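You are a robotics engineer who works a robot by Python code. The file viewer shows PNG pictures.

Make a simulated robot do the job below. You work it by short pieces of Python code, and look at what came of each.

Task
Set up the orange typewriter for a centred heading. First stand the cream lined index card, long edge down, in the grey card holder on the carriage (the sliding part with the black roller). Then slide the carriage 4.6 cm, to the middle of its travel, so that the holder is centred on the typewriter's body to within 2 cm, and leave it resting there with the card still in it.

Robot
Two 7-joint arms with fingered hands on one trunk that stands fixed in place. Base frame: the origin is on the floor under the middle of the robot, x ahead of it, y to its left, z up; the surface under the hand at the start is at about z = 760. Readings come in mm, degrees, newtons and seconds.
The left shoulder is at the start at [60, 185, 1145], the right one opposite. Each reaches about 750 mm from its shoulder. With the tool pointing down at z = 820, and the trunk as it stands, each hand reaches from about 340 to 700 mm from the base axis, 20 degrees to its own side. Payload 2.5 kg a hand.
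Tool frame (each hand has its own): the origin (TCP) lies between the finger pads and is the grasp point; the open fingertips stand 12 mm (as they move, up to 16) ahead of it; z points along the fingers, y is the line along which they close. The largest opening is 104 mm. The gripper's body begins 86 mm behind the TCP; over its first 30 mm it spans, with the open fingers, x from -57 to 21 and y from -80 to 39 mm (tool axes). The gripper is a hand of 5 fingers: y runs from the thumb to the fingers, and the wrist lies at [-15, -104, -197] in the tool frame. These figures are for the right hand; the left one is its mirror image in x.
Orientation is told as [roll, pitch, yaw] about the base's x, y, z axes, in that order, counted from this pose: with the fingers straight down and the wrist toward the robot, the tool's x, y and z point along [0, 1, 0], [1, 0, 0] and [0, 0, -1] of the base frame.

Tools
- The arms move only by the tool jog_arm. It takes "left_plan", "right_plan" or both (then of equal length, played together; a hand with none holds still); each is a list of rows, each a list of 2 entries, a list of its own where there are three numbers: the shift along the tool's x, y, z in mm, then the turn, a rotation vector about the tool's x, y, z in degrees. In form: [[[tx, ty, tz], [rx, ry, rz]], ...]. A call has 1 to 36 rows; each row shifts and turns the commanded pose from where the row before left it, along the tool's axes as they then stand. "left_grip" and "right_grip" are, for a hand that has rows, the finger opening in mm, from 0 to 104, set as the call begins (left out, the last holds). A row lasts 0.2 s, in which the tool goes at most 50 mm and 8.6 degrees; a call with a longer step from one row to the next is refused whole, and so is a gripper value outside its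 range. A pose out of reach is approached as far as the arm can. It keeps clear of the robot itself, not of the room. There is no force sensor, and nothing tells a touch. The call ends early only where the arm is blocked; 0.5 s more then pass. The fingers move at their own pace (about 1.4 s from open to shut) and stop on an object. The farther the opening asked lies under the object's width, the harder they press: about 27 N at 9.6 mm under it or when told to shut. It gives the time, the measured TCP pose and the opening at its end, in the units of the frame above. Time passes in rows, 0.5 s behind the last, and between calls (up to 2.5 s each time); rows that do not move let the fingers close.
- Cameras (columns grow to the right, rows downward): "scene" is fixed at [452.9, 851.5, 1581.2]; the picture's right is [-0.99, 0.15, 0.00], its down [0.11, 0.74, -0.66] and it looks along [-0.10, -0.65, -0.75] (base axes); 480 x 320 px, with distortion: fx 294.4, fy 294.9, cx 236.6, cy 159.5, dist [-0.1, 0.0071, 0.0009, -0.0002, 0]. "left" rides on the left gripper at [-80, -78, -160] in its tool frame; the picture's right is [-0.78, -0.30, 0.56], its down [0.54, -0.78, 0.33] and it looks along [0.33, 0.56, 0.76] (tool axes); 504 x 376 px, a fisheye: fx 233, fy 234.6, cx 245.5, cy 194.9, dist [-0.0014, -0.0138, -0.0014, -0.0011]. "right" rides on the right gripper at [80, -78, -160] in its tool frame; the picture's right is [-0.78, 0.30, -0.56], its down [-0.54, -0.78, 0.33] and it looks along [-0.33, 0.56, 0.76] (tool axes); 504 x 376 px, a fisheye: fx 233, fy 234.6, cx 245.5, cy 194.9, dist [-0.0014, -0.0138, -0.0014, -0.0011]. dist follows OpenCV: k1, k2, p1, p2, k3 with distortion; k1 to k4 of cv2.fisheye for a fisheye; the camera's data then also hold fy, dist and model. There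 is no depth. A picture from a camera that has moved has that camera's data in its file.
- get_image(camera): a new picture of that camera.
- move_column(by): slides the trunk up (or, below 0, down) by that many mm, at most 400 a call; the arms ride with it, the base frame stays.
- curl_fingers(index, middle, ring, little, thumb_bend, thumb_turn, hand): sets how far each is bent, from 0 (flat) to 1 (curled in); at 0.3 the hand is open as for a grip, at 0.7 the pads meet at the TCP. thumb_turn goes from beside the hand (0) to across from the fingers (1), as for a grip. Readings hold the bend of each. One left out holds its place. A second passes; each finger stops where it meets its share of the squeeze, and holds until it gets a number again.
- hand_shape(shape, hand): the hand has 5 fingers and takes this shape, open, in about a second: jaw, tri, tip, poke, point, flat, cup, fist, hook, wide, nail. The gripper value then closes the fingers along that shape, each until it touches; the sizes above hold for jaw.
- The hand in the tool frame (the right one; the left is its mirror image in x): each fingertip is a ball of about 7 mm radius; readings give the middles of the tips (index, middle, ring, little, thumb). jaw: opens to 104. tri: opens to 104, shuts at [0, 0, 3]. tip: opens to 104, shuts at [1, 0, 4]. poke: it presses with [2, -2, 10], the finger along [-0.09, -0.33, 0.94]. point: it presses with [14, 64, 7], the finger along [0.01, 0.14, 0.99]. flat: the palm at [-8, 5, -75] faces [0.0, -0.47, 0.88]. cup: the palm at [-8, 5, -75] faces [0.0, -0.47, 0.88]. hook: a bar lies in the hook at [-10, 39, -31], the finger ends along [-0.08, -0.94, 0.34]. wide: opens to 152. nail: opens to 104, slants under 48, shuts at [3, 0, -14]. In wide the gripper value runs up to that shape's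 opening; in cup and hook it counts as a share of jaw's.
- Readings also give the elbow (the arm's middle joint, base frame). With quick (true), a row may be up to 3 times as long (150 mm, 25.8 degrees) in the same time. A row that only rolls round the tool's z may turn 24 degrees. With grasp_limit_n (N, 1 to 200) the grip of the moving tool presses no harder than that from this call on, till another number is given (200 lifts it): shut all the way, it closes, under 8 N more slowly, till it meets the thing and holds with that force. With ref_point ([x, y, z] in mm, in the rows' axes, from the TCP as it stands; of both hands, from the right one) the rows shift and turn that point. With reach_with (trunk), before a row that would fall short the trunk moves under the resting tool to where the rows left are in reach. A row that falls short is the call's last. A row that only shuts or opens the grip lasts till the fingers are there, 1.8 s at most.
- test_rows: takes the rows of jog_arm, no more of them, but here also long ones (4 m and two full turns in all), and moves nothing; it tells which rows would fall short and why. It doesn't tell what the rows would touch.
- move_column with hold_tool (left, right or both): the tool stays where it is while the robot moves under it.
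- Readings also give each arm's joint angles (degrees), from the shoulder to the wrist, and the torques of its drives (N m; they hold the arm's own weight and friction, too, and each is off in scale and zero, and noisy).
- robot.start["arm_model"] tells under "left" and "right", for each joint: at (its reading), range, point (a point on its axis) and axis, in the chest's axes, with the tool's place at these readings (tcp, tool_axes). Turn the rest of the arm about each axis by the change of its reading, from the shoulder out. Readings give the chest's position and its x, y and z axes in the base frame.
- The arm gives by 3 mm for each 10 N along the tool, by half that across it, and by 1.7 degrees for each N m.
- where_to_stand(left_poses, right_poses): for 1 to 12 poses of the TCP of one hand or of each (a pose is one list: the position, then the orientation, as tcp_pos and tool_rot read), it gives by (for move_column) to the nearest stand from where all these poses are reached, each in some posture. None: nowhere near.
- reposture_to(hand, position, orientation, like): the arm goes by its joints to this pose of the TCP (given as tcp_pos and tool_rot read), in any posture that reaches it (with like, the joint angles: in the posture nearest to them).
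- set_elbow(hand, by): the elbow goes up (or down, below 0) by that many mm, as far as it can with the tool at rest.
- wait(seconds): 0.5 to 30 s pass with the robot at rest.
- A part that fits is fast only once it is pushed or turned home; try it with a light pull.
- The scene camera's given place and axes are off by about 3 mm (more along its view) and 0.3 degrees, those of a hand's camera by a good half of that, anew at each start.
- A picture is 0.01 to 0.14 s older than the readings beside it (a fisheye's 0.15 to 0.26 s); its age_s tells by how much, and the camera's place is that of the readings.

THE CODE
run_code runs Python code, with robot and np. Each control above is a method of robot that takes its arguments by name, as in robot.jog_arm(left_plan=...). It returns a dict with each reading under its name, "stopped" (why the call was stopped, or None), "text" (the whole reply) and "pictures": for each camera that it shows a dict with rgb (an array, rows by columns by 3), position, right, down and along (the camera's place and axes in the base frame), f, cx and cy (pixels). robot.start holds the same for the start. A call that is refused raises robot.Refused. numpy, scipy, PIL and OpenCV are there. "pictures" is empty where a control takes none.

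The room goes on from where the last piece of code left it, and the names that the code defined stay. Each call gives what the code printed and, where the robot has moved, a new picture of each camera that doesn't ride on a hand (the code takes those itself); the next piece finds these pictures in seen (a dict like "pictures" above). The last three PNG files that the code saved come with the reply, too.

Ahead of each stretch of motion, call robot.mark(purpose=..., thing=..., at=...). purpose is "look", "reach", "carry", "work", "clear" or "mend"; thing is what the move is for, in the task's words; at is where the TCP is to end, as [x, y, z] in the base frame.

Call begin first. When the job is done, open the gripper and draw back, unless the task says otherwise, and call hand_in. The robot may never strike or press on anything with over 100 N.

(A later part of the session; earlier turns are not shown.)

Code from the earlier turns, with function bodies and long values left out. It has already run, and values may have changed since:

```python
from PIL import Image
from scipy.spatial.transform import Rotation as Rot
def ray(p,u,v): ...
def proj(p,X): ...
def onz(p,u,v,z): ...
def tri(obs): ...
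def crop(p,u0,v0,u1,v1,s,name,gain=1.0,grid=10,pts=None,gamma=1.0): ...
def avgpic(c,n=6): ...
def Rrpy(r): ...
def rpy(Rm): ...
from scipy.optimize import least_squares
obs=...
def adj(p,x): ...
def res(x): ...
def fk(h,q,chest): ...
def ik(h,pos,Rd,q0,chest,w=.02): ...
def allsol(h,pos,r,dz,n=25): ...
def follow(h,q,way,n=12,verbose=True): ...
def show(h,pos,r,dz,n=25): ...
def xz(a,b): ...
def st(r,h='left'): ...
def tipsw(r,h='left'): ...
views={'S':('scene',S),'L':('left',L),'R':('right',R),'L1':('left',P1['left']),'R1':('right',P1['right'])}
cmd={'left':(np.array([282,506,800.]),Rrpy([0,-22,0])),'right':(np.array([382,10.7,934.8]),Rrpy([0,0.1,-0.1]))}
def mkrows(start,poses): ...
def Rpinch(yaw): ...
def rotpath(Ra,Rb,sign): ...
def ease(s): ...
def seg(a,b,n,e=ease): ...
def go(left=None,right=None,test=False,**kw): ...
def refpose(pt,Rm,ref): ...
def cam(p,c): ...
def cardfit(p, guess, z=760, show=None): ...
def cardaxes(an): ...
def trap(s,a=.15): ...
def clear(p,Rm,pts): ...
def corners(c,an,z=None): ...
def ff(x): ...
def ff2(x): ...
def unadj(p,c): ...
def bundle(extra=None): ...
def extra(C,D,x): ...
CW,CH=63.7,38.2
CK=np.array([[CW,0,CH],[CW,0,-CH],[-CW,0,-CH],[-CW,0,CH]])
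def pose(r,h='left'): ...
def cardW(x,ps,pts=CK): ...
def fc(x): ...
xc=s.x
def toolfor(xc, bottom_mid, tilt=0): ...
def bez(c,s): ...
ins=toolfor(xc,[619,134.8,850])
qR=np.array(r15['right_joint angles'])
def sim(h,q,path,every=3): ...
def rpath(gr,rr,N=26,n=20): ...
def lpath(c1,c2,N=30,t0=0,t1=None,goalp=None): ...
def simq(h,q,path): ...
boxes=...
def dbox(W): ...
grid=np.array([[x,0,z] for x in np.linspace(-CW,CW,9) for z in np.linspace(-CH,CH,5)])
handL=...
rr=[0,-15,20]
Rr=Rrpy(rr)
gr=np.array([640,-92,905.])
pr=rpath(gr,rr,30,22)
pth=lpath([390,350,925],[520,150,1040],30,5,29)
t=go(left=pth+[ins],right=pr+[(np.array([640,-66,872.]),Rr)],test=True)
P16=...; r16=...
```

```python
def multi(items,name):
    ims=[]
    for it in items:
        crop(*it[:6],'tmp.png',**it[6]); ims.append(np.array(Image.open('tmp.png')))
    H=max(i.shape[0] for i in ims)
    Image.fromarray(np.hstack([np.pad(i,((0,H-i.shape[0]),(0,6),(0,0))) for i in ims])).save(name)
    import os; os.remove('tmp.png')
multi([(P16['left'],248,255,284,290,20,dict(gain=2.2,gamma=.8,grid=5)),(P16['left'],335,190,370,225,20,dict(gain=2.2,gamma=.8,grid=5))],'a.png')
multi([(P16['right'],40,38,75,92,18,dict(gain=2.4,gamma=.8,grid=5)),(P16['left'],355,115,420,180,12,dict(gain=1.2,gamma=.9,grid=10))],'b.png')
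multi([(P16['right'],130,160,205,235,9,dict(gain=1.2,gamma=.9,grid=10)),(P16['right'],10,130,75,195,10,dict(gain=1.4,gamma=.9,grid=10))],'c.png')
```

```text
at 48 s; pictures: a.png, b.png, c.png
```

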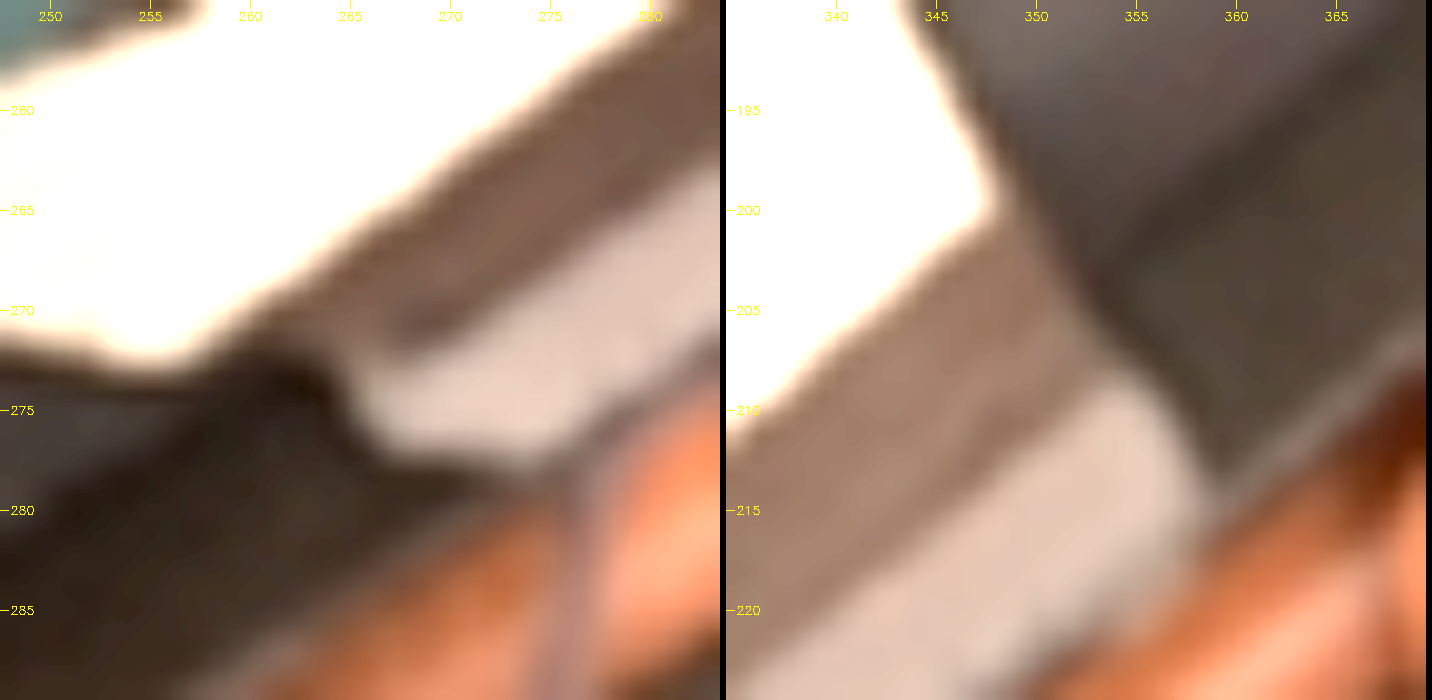

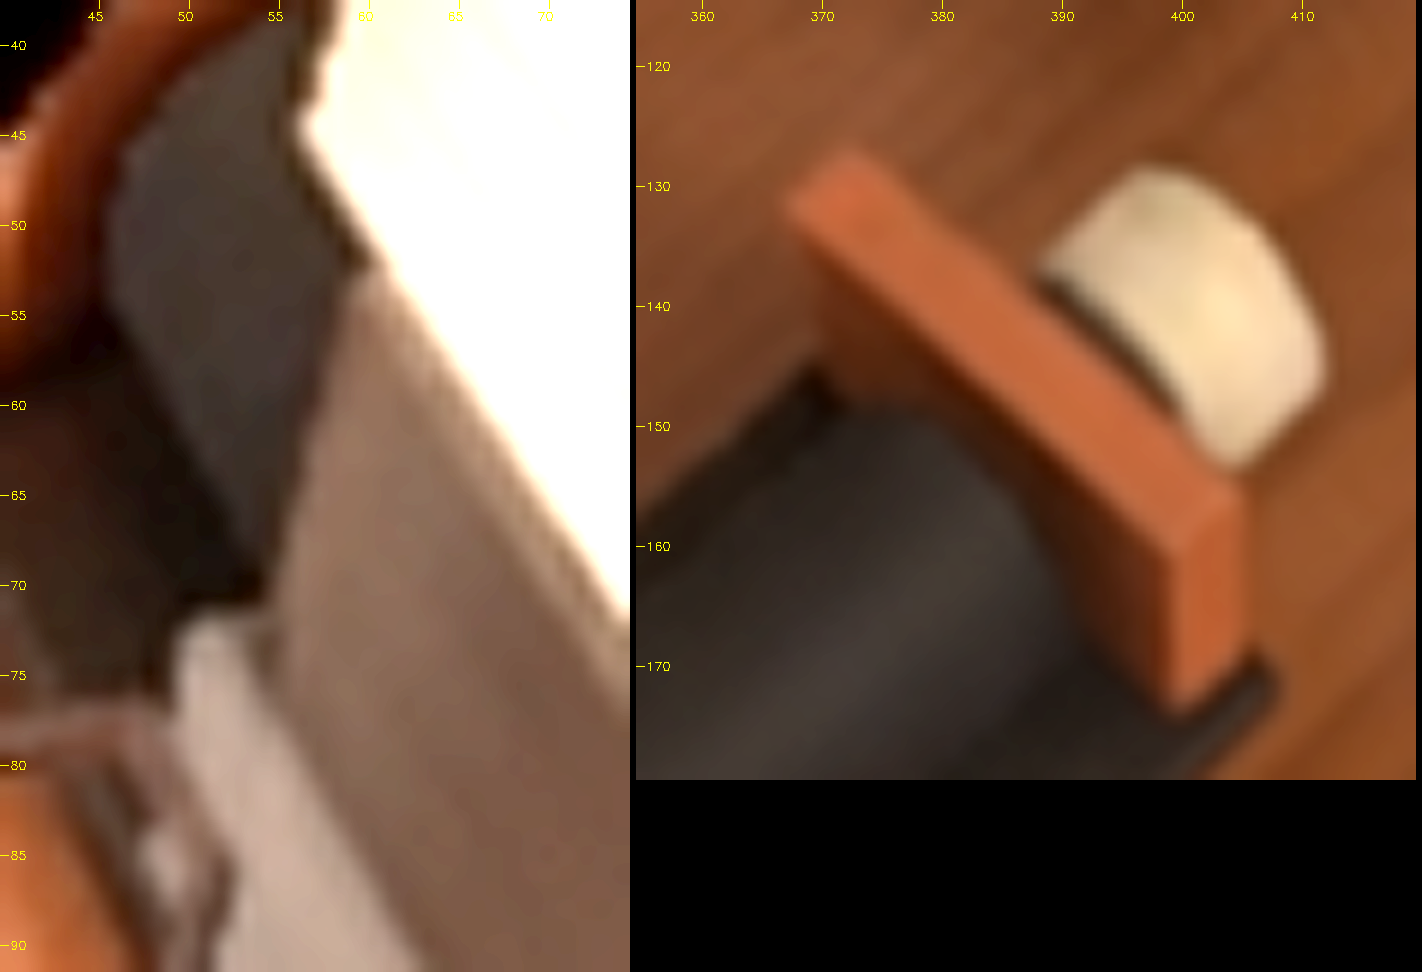

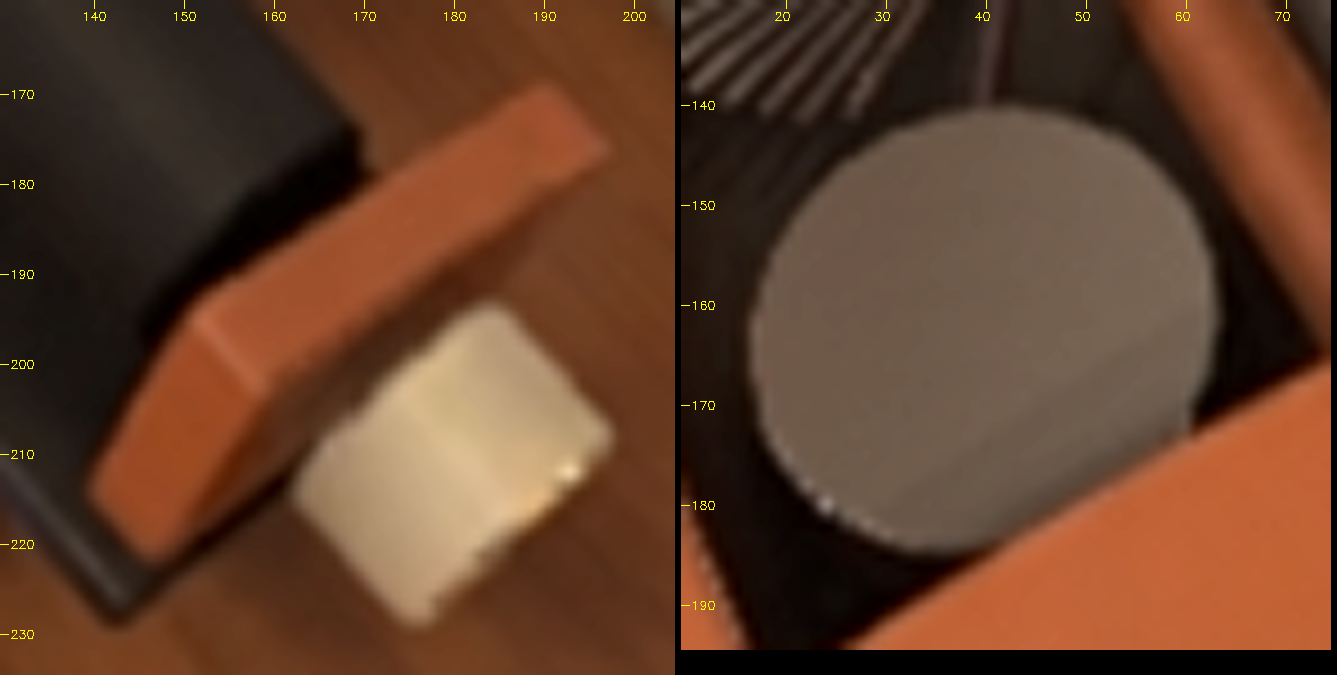

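```python
views['L16']=('left',P16['left']); views['R16']=('right',P16['right'])
obs['spoolR'].update({'L16':(364.3,262.3),'R16':(40,162.5)}); obs['spoolL']['L16']=(258.4,328.3); obs['kP']['L16']=(399,322.5)
obs['cp1']={'L16':(366.6,131.5),'R16':(190,168.3)}; obs['cp2']={'L16':(372.5,126.3),'R16':(197.3,175.7)}
obs['cp3']={'L16':(399,160.3),'R16':(151.3,194)}; obs['cp4']={'L16':(405,154.8),'R16':(158.7,203)}; obs['cp5']={'L16':(399.3,174.3),'R16':(139,214.3)}
obs['lipTL']={'L16':(266,277),'R16':(49.3,72),'R1':(169,53)}; obs['lipTR']={'L16':(356.2,209.8),'R16':(97,145.6),'R1':(237,100)}
obs['lipBR']={'L16':(359,215),'R16':(94.3,159.3),'R1':(230.7,107.3)}
obs['junL']={'L16':(263.3,272.5),'R16':(54.8,71.3)}; obs['junR']={'L16':(352.5,205),'R16':(101.8,143.5)}
obs['backTL']={'L12':(323.3,331.3),'R1':(178,39),'R16':(59.3,52.8)}; obs['backTR']={'L12':(291,342.6),'R1':(248.3,88),'R16':(107.2,124.5)}
obs['c0']={'L16':(255.7,273.0),'R16':(56.2,44.8)}; obs['c3']={'L16':(347.8,200),'R16':(103.7,112.4)}; obs['c2']={'L16':(328,161.5),'R16':(139.6,32.8)}
def extra2(C,D,x):
    e=extra(C,D,x)
    for a,b in [('lipTL','lipTR'),('junL','junR'),('backTL','backTR')]: e+=list((D[a]-D[b])[[0,2]]/.4)
    e+=[(D['junL'][1]-D['lipTL'][1])/.3,(D['backTL'][1]-D['lipTL'][1])/.3,(D['junR'][1]-D['lipTR'][1])/.3,(D['backTR'][1]-D['lipTR'][1])/.3,(D['lipBR'][1]-D['lipTR'][1])/.3]
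    e+=[(np.linalg.norm(D['c0']-D['c3'])-127.3)/.5,(np.linalg.norm(D['c2']-D['c3'])-76.4)/.5,((D['c0']-D['c3'])@(D['c2']-D['c3']))/127/.4]
    return e
off,C,D=bundle(extra2)
for n in ['c0','c2','c3','lipTL','lipTR','junL','junR','backTL','backTR','lipBR']:
    print(n,{v:(proj(C[v],D[n])[0]-uv).round(1).tolist() for v,uv in obs[n].items()})
print(cardW(xc,pose(r16)).round(1))
```

```text
34.658165136605234 [[ 0.43  0.78  1.46 -0.29  0.11 -0.45]
 [ 0.49  0.6  -1.04 -0.05 -0.01  0.18]
 [-0.73 -0.93 -1.7   0.03 -0.06  0.11]]
{'S': [0.0, 0.0, 0.0, -0.1, 0.0, -0.1], 'L': [0.2, -0.0, 0.3, 0.0, 0.0, -0.0], 'R': [0.1, 0.1, 0.0, -0.0, 0.0, -0.0], 'L1': [0.0, 0.3, 0.3, -0.0, 0.1, 0.0], 'R1': [0.4, -0.0, -0.4, 0.1, 0.1, 0.0], 'L4': [0.3, 0.1, -0.6, -0.1, 0.0, -0.1], 'L12': [0.8, -0.0, -0.1, 0.0, 0.1, 0.0], 'L16': [0.3, 0.4, 0.2, -0.1, 0.0, 0.0], 'R16': [0.3, -0.1, 0.1, -0.1, 0.0, 0.0]}
kQ [471.3 269.9 817.2]
kP [471.4  98.9 817.2]
kA [451.4 264.2 808.4]
kL [451.5 111.8 808.3]
kZ [431.3 257.4 799.6]
kM [431.7 144.  799.6]
spoolL [563.7 264.1 842.9]
spoolR [563.4  94.7 842.9]
cFR [334.9 435.7 759.9]
cNR [263.6 465.9 760. ]
cNL [312.3 583.9 760. ]
cFL [384.9 554.1 760.1]
dFR [282.  438.8 760. ]
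dNR [209.1 465.4 759.9]
dNL [253.1 586.5 759.9]
dFL [325.3 558.9 759.9]
backTL [622.  206.3 894.9]
backTR [622.   65.8 894.9]
cp1 [677.5  -9.9 884.6]
cp2 [676.9 -20.7 885.6]
cp3 [619.3 -10.4 884.3]
cp4 [618.6 -20.6 885. ]
cp5 [619.4 -10.2 847.1]
lipTL [615.  206.3 868.5]
lipTR [615.2  65.8 868.6]
lipBR [616.   65.8 847.6]
junL [622.4 206.4 868.6]
junR [622.4  65.8 868.7]
c0 [609.9 195.9 912.9]
c3 [614.7  68.9 909.1]
c2 [615.9  66.8 985.7]
c0 {'L16': [-0.2, 0.2], 'R16': [0.1, 0.3]}
c2 {'L16': [0.1, 0.2], 'R16': [0.2, 0.1]}
c3 {'L16': [0.0, -0.3], 'R16': [-0.3, -0.2]}
lipTL {'L16': [0.3, 0.0], 'R16': [0.8, 0.2], 'R1': [0.1, -1.2]}
lipTR {'L16': [-0.1, -0.2], 'R16': [-0.9, 0.4], 'R1': [0.4, 0.2]}
junL {'L16': [0.6, -0.2], 'R16': [0.1, -0.4]}
junR {'L16': [0.0, 0.2], 'R16': [0.0, 0.1]}
backTL {'L12': [0.5, 0.2], 'R1': [-0.4, -0.8], 'R16': [-0.3, 0.4]}
backTR {'L12': [-0.6, -0.2], 'R1': [-0.5, 0.2], 'R16': [0.4, -0.3]}
lipBR {'L16': [-0.7, -0.8], 'R16': [-1.0, 0.3], 'R1': [0.3, 0.1]}
[[613.4 195.1 914.9]
 [613.4 195.3 991.3]
 [613.4  67.9 991.7]
 [613.4  67.7 915.3]]
at 48 s; pictures: none, as the robot has not moved
```

```python
def cardframe(c0,c3,c2):
    ex=(c0-c3)/np.linalg.norm(c0-c3); ez=c3-c2; ez-=ex*(ez@ex); ez/=np.linalg.norm(ez)
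    return (c0+c3)/2,np.stack([ex,np.cross(ez,ex),ez],1)
def retarget(bm,Rc,bm2,Rc2,start):
    dR=Rc2@Rc.T; return np.array(bm2)+dR@(start[0]-bm),dR@start[1]
bm,Rc=cardframe(D['c0'],D['c3'],D['c2']); print(bm,rpy(Rc))
tg1=retarget(bm,Rc,[617.5,136.05,900],Rrpy([0,-.5,0]),cmd['left']); tg2=retarget(bm,Rc,[619.3,136.05,876],Rrpy([0,-.5,0]),cmd['left'])
print(tg2[0],rpy(tg2[1]))
path=seg(cmd['left'],tg1,4,e=lambda s:s*(1+s)/2)+seg(tg1,tg2,5,e=lambda s:1-(1-s)**1.6)
r=go(left=path); st(r); r17=r
P17={c:avgpic(c,4) for c in ['left','right']}
def adjv(p,v): # camera with the same fitted correction as view v
    B=np.stack([views[v][1][k] for k in ['right','down','along']],1); B2=np.stack([C[v][k] for k in ['right','down','along']],1)
    return adj(p,np.r_[B.T@(C[v]['position']-views[v][1]['position']),np.degrees(Rot.from_matrix(B.T@B2).as_rotvec())])
L17,R17=adjv(P17['left'],'L16'),adjv(P17['right'],'R16')
exp=np.array([619.3,136.05,876])+(CK-[0,0,CH])@Rrpy([0,-.5,0]).T
hp=np.array([D[k] for k in ['lipTL','lipTR','junL','junR','lipBR','backTL','backTR']])
crop(L17,225,150,375,290,9,'a.png',1.15,gamma=.8,grid=10,pts=proj(L17,np.r_[exp,hp]))
crop(R17,35,15,150,175,8,'b.png',1.3,gamma=.8,grid=10,pts=proj(R17,np.r_[exp,hp]))
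```

```text
[612.30254232 132.35396285 911.01017035] [1.73834089 0.87245489 2.19125256]
[619.58573234 161.95229876 943.81116682] [-1.25555237 -3.83282133 -9.2414692 ]
t 50.6 stopped None
left [619.8, 160.9, 942.7] [-1.3, -3.7, -9.3] w 0.3 
 q [76.9, 31.3, -52.5, 73.2, 53.7, -76.7, 22.7] 
 tau [11.11, 0.99, 4.42, 1.59, -0.23, 0.81, -0.07] 
 tips [[-6.0, 4.9, 4.3], [9.9, 3.9, 2.4], [26.8, 1.3, 0.4], [42.4, 2.3, -12.5], [-0.5, -6.1, 2.6]] elb [294.7, 309.4, 1035.3]
chest [5.1, -0.5, 1077.0]
at 51 s; pictures: scene, a.png, b.png
```

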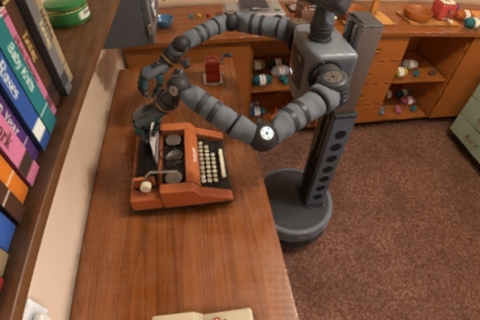

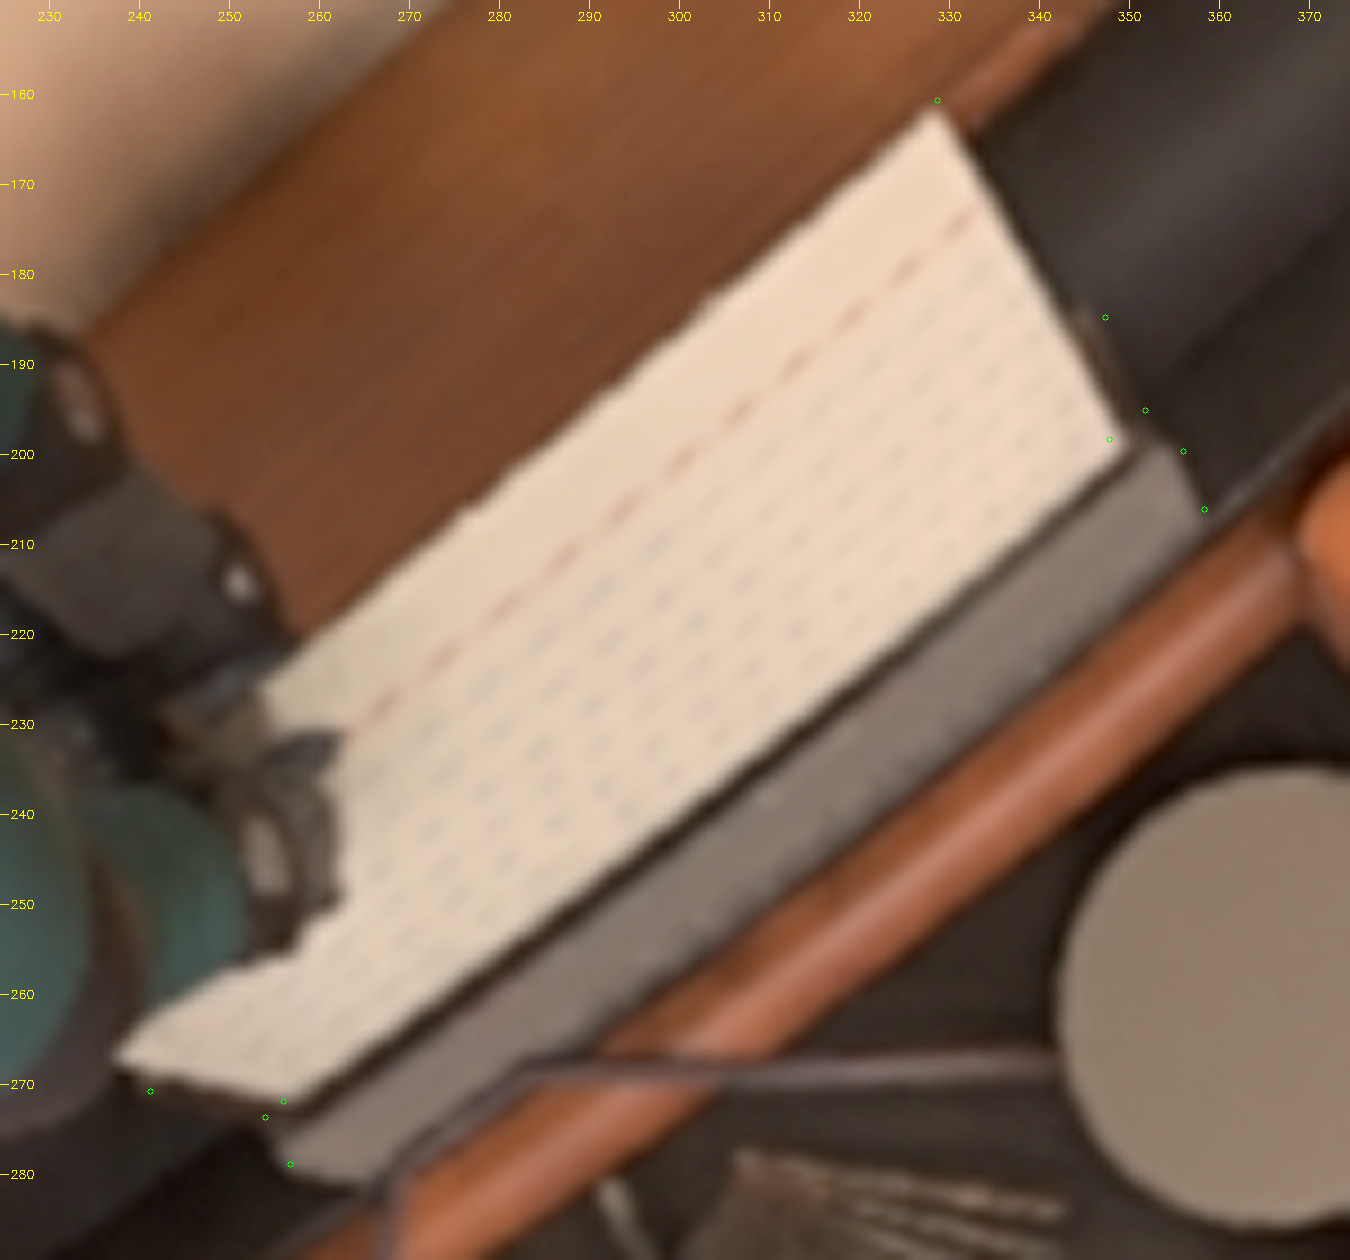

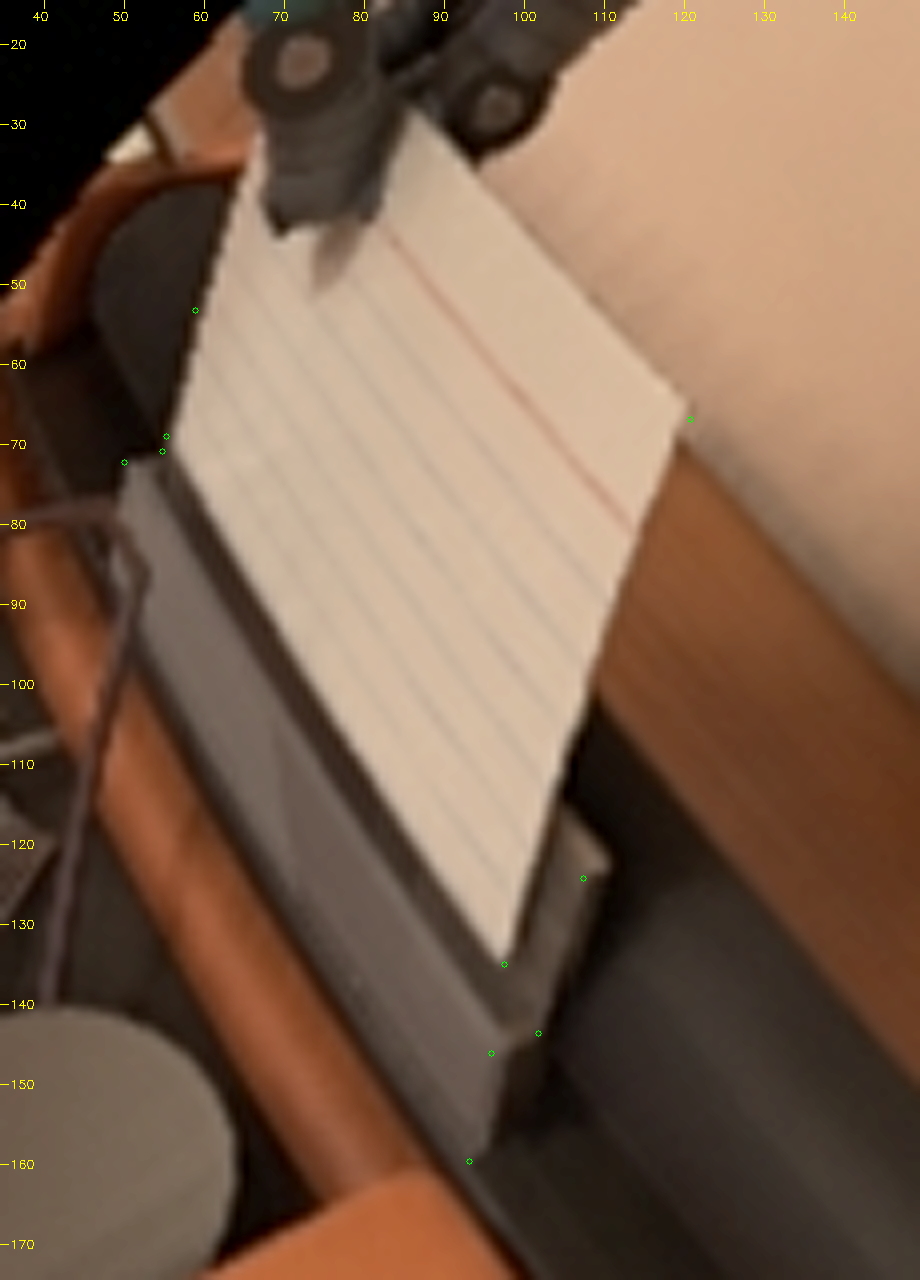

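```python
multi([(L17,236,255,276,290,18,dict(gain=1.5,gamma=.8,grid=5)),(L17,330,176,368,214,18,dict(gain=1.5,gamma=.8,grid=5))],'a.png')
multi([(R17,42,50,72,90,20,dict(gain=1.7,gamma=.8,grid=5)),(R17,82,112,118,165,18,dict(gain=1.7,gamma=.8,grid=5))],'b.png')
```

```text
at 51 s; pictures: a.png, b.png
```

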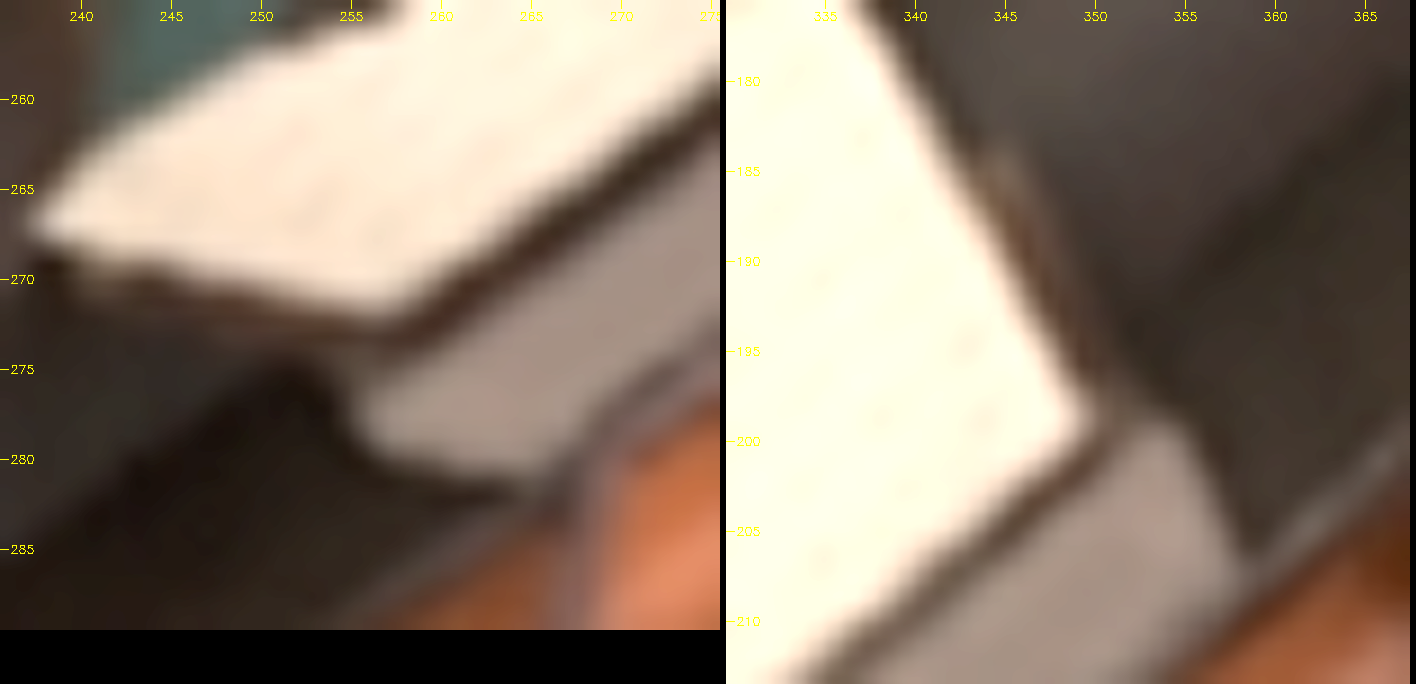

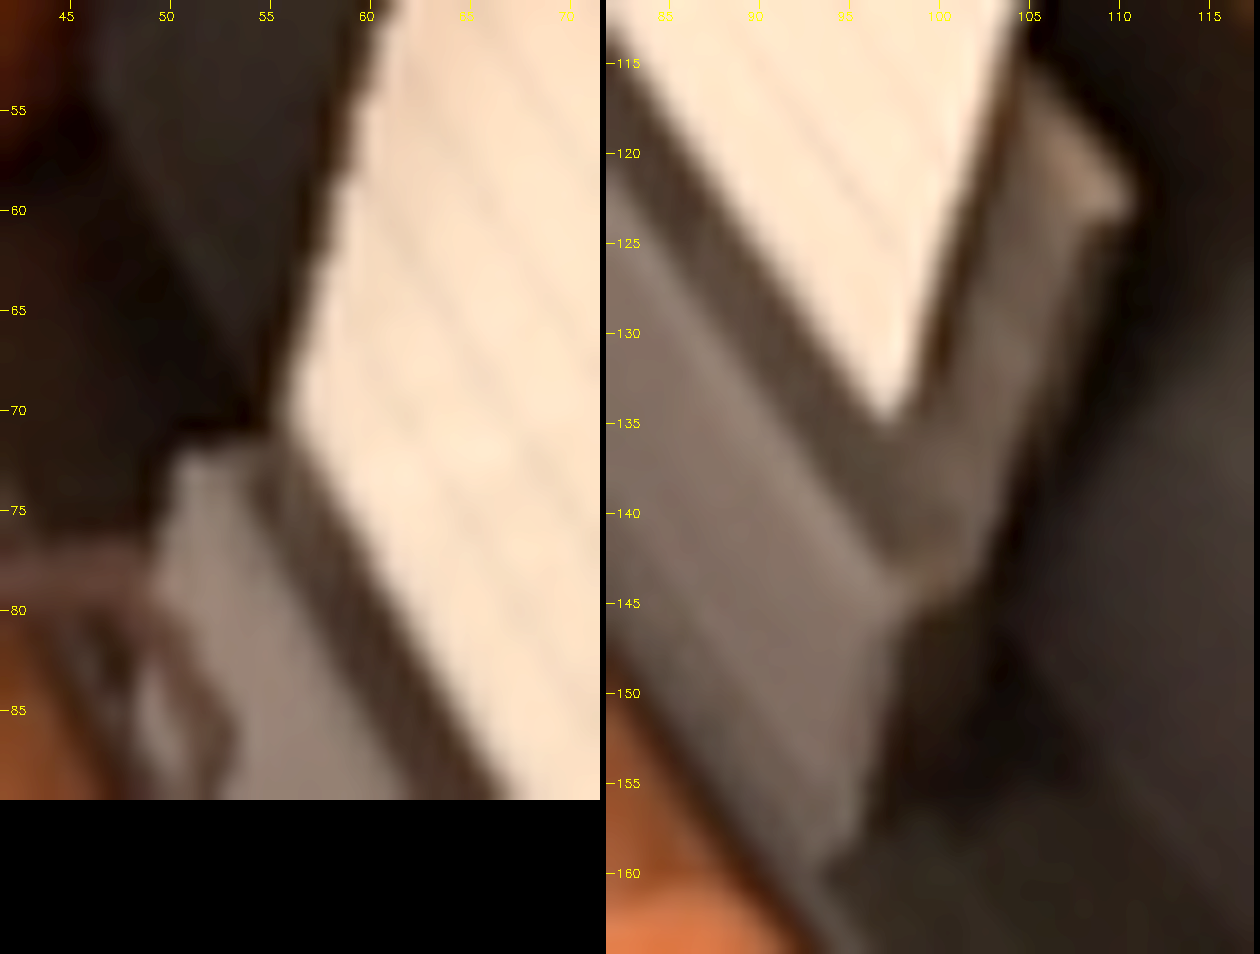

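```python
views['L17']=('left',P17['left']); views['R17']=('right',P17['right'])
obs['lipTL'].update({'L17':(256.3,279.8),'R17':(50.2,72.2)}); obs['lipTR'].update({'L17':(355.2,200.0),'R17':(97.5,146)})
obs['junL'].update({'L17':(253,274.6),'R17':(55.2,71.3)}); obs['junR'].update({'L17':(351.5,195.3),'R17':(102,143.5)})
obs['backTL']['L17']=(240.5,271.2); obs['backTR'].update({'L17':(346.5,185.3),'R17':(107.7,124.3)}); obs['lipBR'].update({'L17':(358.5,206.5),'R17':(95,159.3)})
obs['c0b']={'L17':(257.3,272.2),'R17':(55.8,70.2)}; obs['c3b']={'L17':(349.8,199),'R17':(97.6,135.7)}; obs['c2b']={'L17':(328.4,161.3),'R17':(120.7,65)}
def extra3(C,D,x):
    return extra2(C,D,x)+[(np.linalg.norm(D['c0b']-D['c3b'])-127.3)/.5,(np.linalg.norm(D['c2b']-D['c3b'])-76.4)/.5,((D['c0b']-D['c3b'])@(D['c2b']-D['c3b']))/127/.4]
import io,contextlib
with contextlib.redirect_stdout(io.StringIO()): off,C,D=bundle(extra3)
for n in ['c0b','c2b','c3b','lipTL','lipTR','junL','junR','backTL','backTR','lipBR']:
    print(n,D[n].round(1),{v:(proj(C[v],D[n])[0]-uv).round(1).tolist() for v,uv in obs[n].items()})
bm,Rc=cardframe(D['c0b'],D['c3b'],D['c2b']); print(bm,rpy(Rc))
```

```text
c0b [618.8 198.2 875.4] {'L17': [-0.0, -0.1], 'R17': [-0.1, 0.1]}
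c2b [617.   72.6 954.5] {'L17': [0.1, 0.1], 'R17': [0.1, 0.0]}
c3b [616.7  70.8 878.1] {'L17': [-0.1, -0.1], 'R17': [-0.2, -0.1]}
lipTL [615.  206.6 868.6] {'L16': [0.2, 0.1], 'R16': [0.8, 0.2], 'R1': [-0.0, -1.3], 'L17': [-0.2, -0.3], 'R17': [0.4, 0.1]}
lipTR [615.4  65.9 868.8] {'L16': [-0.2, -0.3], 'R16': [-0.8, 0.4], 'R1': [0.5, 0.1], 'L17': [0.3, 0.1], 'R17': [-0.6, 0.1]}
junL [622.2 206.7 868.9] {'L16': [0.5, -0.1], 'R16': [0.0, -0.5], 'L17': [0.4, -0.2], 'R17': [0.1, -0.4]}
junR [622.3  65.9 869. ] {'L16': [0.1, 0.2], 'R16': [-0.0, 0.0], 'L17': [-0.1, 0.4], 'R17': [0.5, 0.1]}
backTL [622.1 206.5 895.1] {'L12': [0.6, 0.2], 'R1': [-0.4, -0.8], 'R16': [-0.2, 0.4], 'L17': [0.1, 0.2]}
backTR [622.  66. 895.] {'L12': [-0.6, -0.2], 'R1': [-0.5, 0.2], 'R16': [0.4, -0.3], 'L17': [0.4, 0.1], 'R17': [0.5, -0.0]}
lipBR [616.2  65.8 848. ] {'L16': [-0.7, -1.0], 'R16': [-0.8, 0.2], 'R1': [0.4, 0.0], 'L17': [-0.6, -0.0], 'R17': [-0.8, 0.2]}
[617.75136739 134.48097063 876.74658801] [-1.20313145  0.15558236 -0.90635946]
at 51 s; pictures: none, as the robot has not moved
```

```python
Rc2=Rrpy([-.15,-1,-.15]); c0_=cmd['left']
t1=retarget(bm,Rc,[621.0,136.2,874],Rc2,c0_); t2=retarget(bm,Rc,[621.0,136.2,862],Rc2,c0_)
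r=go(left=seg(c0_,t1,3)+seg(t1,t2,5,e=lambda s:s)); st(r); print(cmd['left'][0]); r18=r
P18={c:avgpic(c,4) for c in ['left','right']}
L18,R18=adjv(P18['left'],'L17'),adjv(P18['right'],'R17')
exp=np.array([621,136.2,862])+(CK-[0,0,CH])@Rc2.T
crop(L18,225,150,375,290,9,'a.png',1.15,gamma=.8,grid=10,pts=proj(L18,exp))
crop(R18,35,15,150,175,8,'b.png',1.3,gamma=.8,grid=10,pts=proj(R18,exp))
```

```text
t 52.7 stopped None
left [621.2, 162.7, 929.5] [-0.2, -4.7, -8.6] w 0.3 
 q [74.7, 32.0, -53.2, 75.2, 51.1, -74.8, 24.6] 
 tau [11.59, 0.33, 4.21, 1.71, -0.42, 0.78, -0.01] 
 tips [[-6.0, 4.9, 4.3], [9.9, 3.9, 2.4], [26.8, 1.3, 0.4], [42.4, 2.3, -12.5], [-0.5, -6.1, 2.6]] elb [296.5, 317.0, 1025.8]
chest [5.1, -0.5, 1077.0]
[621.10691116 162.45938904 929.57314224]
at 53 s; pictures: scene, a.png, b.png
```

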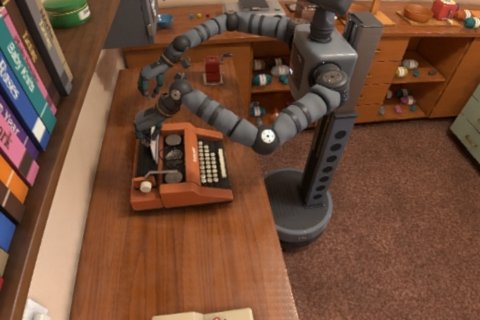

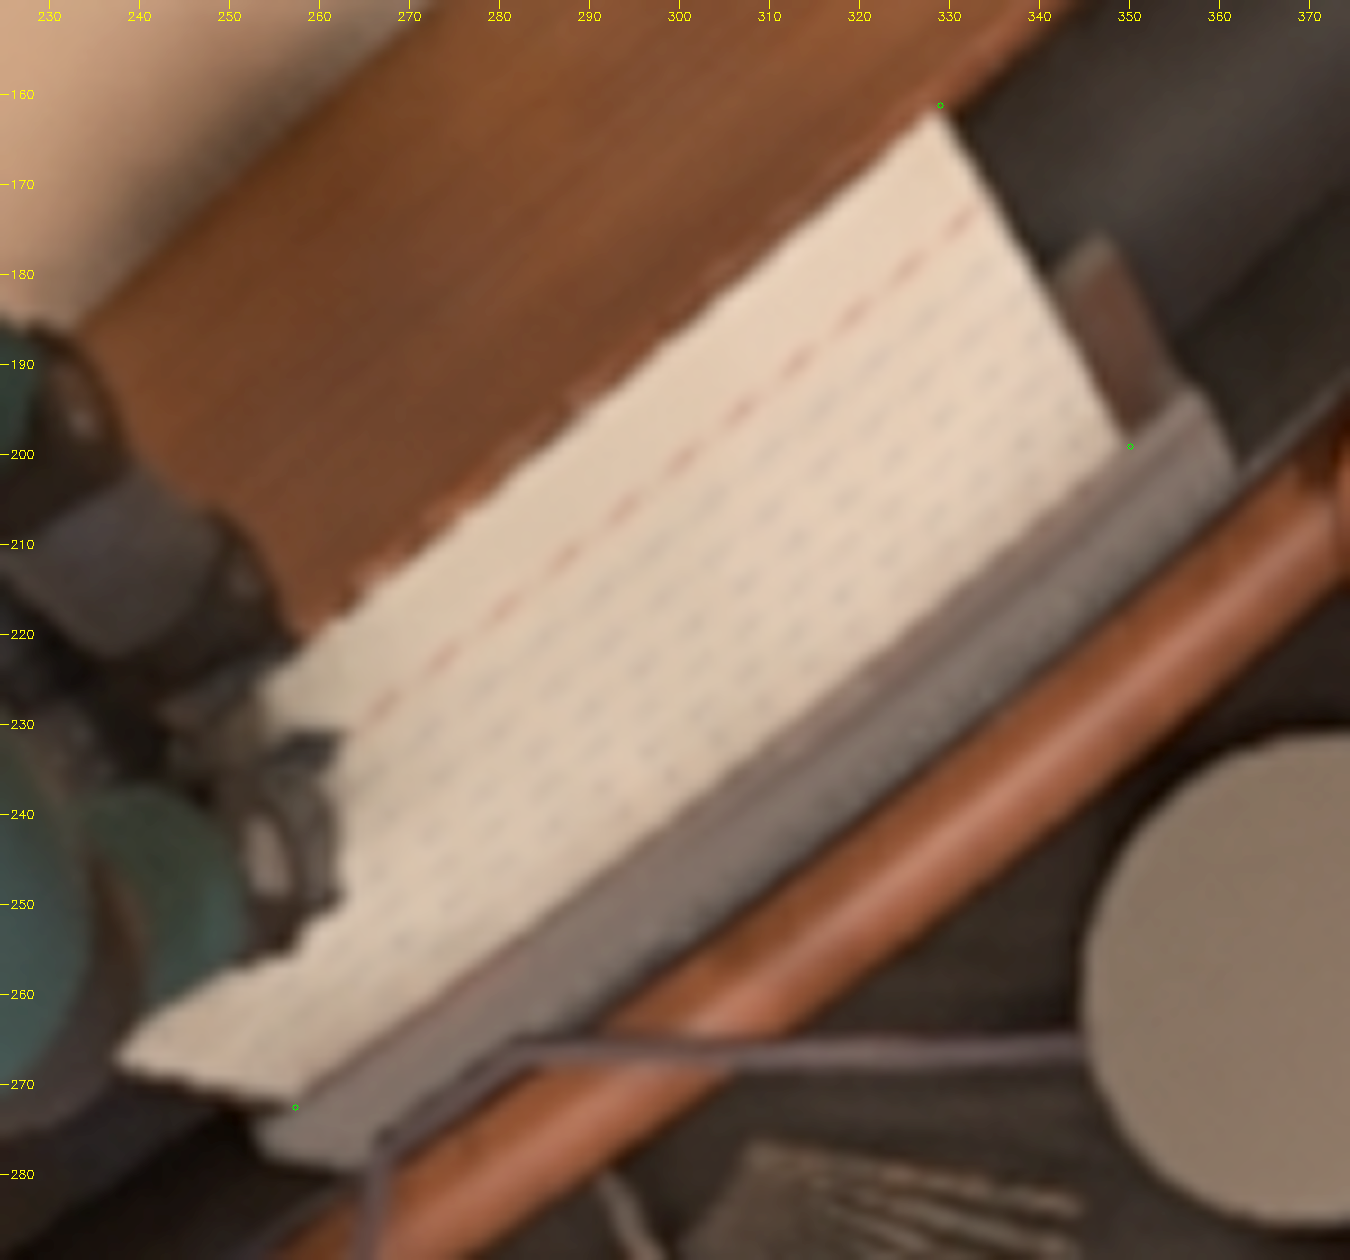

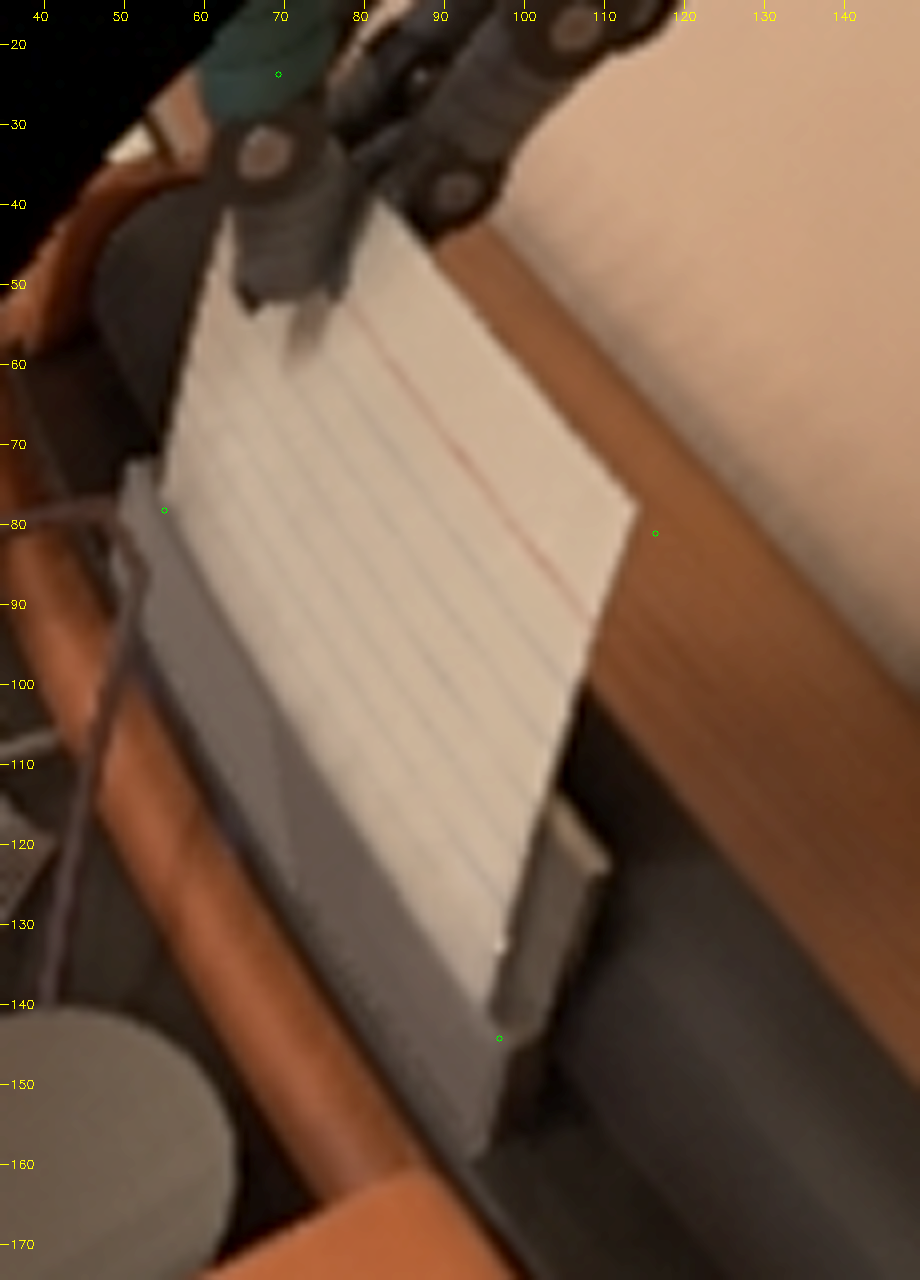

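```python
multi([(L18,236,255,276,290,18,dict(gain=1.5,gamma=.8,grid=5,pts=proj(L18,np.array([D[k] for k in ['lipTL','junL','backTL']])))),(L18,330,170,368,210,18,dict(gain=1.5,gamma=.8,grid=5,pts=proj(L18,np.array([D[k] for k in ['lipTR','junR','backTR','lipBR']]))))],'a.png')
multi([(R18,42,50,72,90,20,dict(gain=1.7,gamma=.8,grid=5)),(R18,82,112,118,165,18,dict(gain=1.7,gamma=.8,grid=5))],'b.png')
print(tri([(L18,328.3,161.3),(R18,114.3,77.7)]), exp[2])
```

```text
(array([616.98411106,  73.78425351, 941.92562659]), [0.4, 0.4]) [619.49749302  72.70394875 938.55484275]
at 53 s; pictures: a.png, b.png
```

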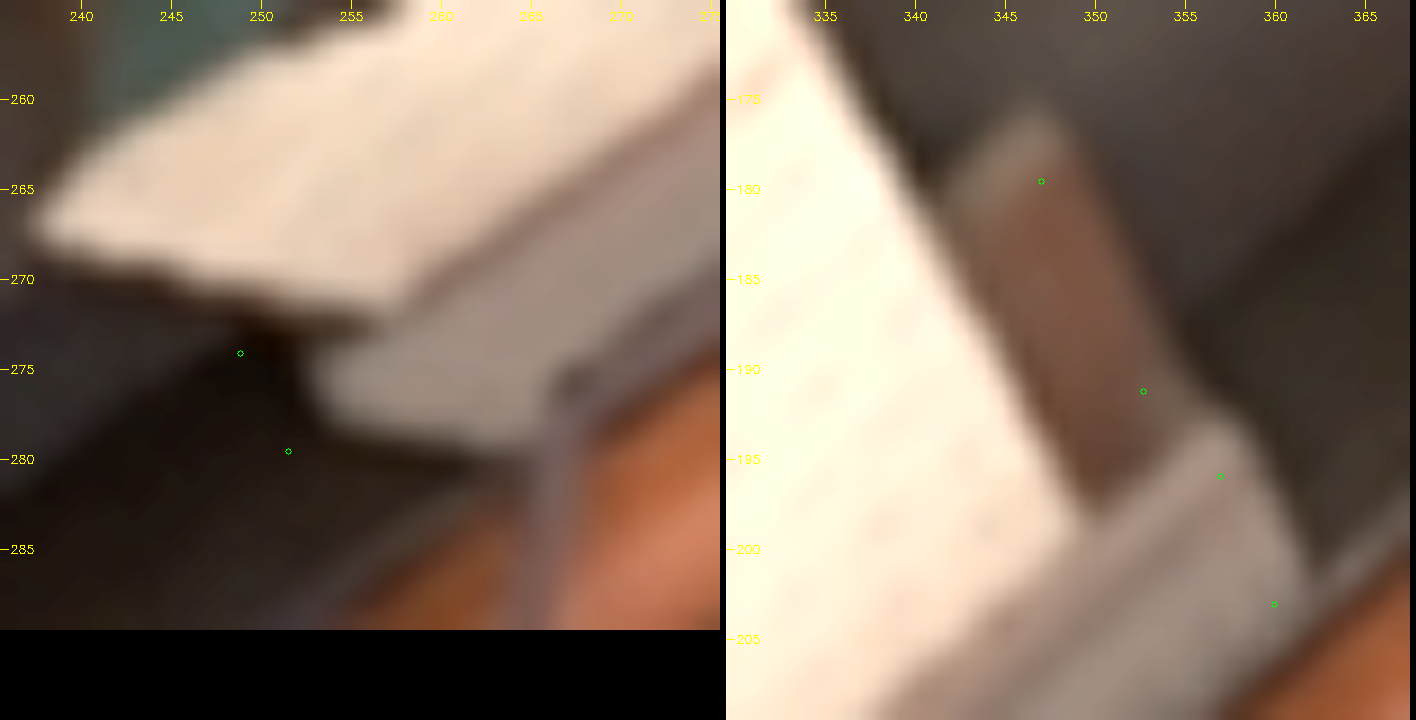

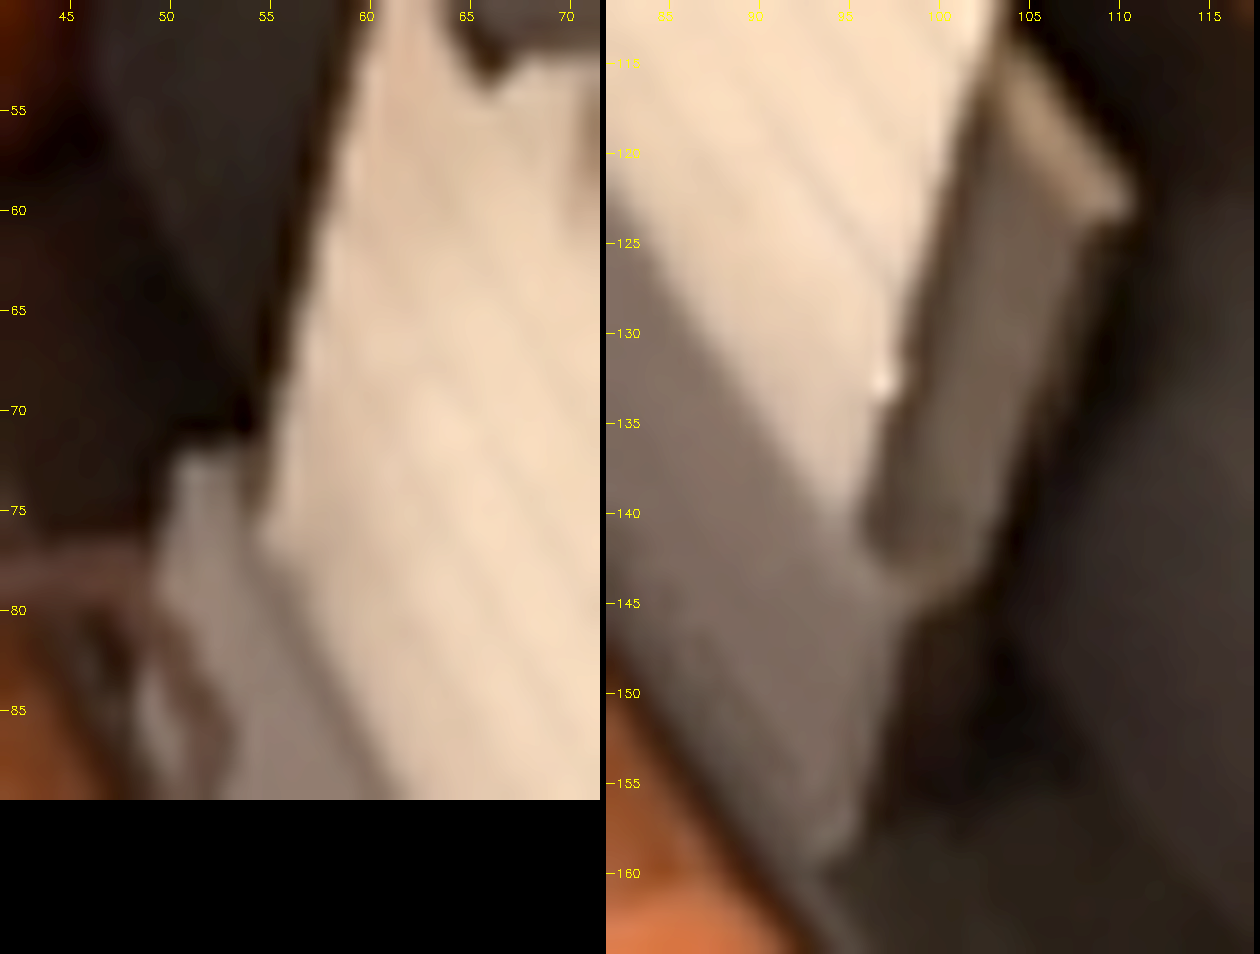

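```python
def Bof(p): return np.stack([p[k] for k in ['right','down','along']],1)
cardcam=(np.array([D[k] for k in ['c0b','c3b','c2b']])-C['L17']['position'])@Bof(C['L17'])
ho={'lipTL':(253.6,278.3),'lipTR':(358.6,193.8),'junR':(354.3,189.3),'backTR':(348.8,177.5),'lipBR':(362.3,201.3)}
def fr(x):
    Lx=adj(L18,x); W=Lx['position']+cardcam@Bof(Lx).T
    return np.r_[np.ravel([proj(Lx,D[k])[0]-uv for k,uv in ho.items()])/.4,(proj(C['R17'],W[2])[0]-[114.3,77.7])/.4,x[:3]/2,x[3:]/.25]
s=least_squares(fr,np.zeros(6)); print(s.x.round(2),s.fun.round(1))
Lx=adj(L18,s.x); W=Lx['position']+cardcam@Bof(Lx).T; print(W.round(1)); bm,Rc=cardframe(W[0],W[1],W[2]); print(bm.round(1),rpy(Rc).round(2))
```

```text
[-2.56  2.37 -0.98  0.15 -0.01  0.05] [ 0.9 -1.1  0.4  0.5  0.5  0.1  0.5  0.2 -1.6 -0.1  0.4  1.  -1.3  1.2 -0.5  0.6 -0.   0.2]
[[621.2 202.8 862.7]
 [620.6  75.5 863.1]
 [619.   75.9 939.6]]
[620.9 139.1 862.9] [-0.19 -1.27 -0.25]
at 53 s; pictures: none, as the robot has not moved
```

```python
Rc3=Rrpy([-.1,1.5,-.2]); t3=retarget(bm,Rc,[619.9,137.2,852.5],Rc3,cmd['left']); print(t3[0]-cmd['left'][0])
r=go(left=seg(cmd['left'],t3,6)); st(r); print(cmd['left'][0])
P19={c:avgpic(c,3) for c in ['left','right']}
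exp=np.array([619.9,137.2,852.5])+(CK-[0,0,CH])@Rc3.T
crop(P19['left'],225,150,375,290,8,'a.png',1.15,gamma=.8,grid=10)
crop(P19['right'],35,15,150,175,7,'b.png',1.3,gamma=.8,grid=10,pts=proj(C['R17'],exp))
```

```text
[  2.17909541  -2.06426002 -10.42399006]
t 54.3 stopped None
left [621.6, 160.4, 919.0] [-0.1, -1.7, -8.6] w 0.3 
 q [75.3, 29.8, -53.8, 70.8, 52.0, -75.7, 22.8] 
 tau [11.49, 0.77, 4.33, 2.13, -0.34, 0.79, 0.02] 
 tips [[-6.9, 4.3, 4.9], [11.2, 2.9, 1.9], [27.6, 1.0, -0.2], [42.4, 2.3, -12.5], [-0.9, -6.6, 2.5]] elb [297.1, 304.0, 1027.8]
chest [5.2, -0.6, 1077.0]
[623.28600657 160.39512902 919.14915218]
at 54 s; pictures: scene, a.png, b.png
```

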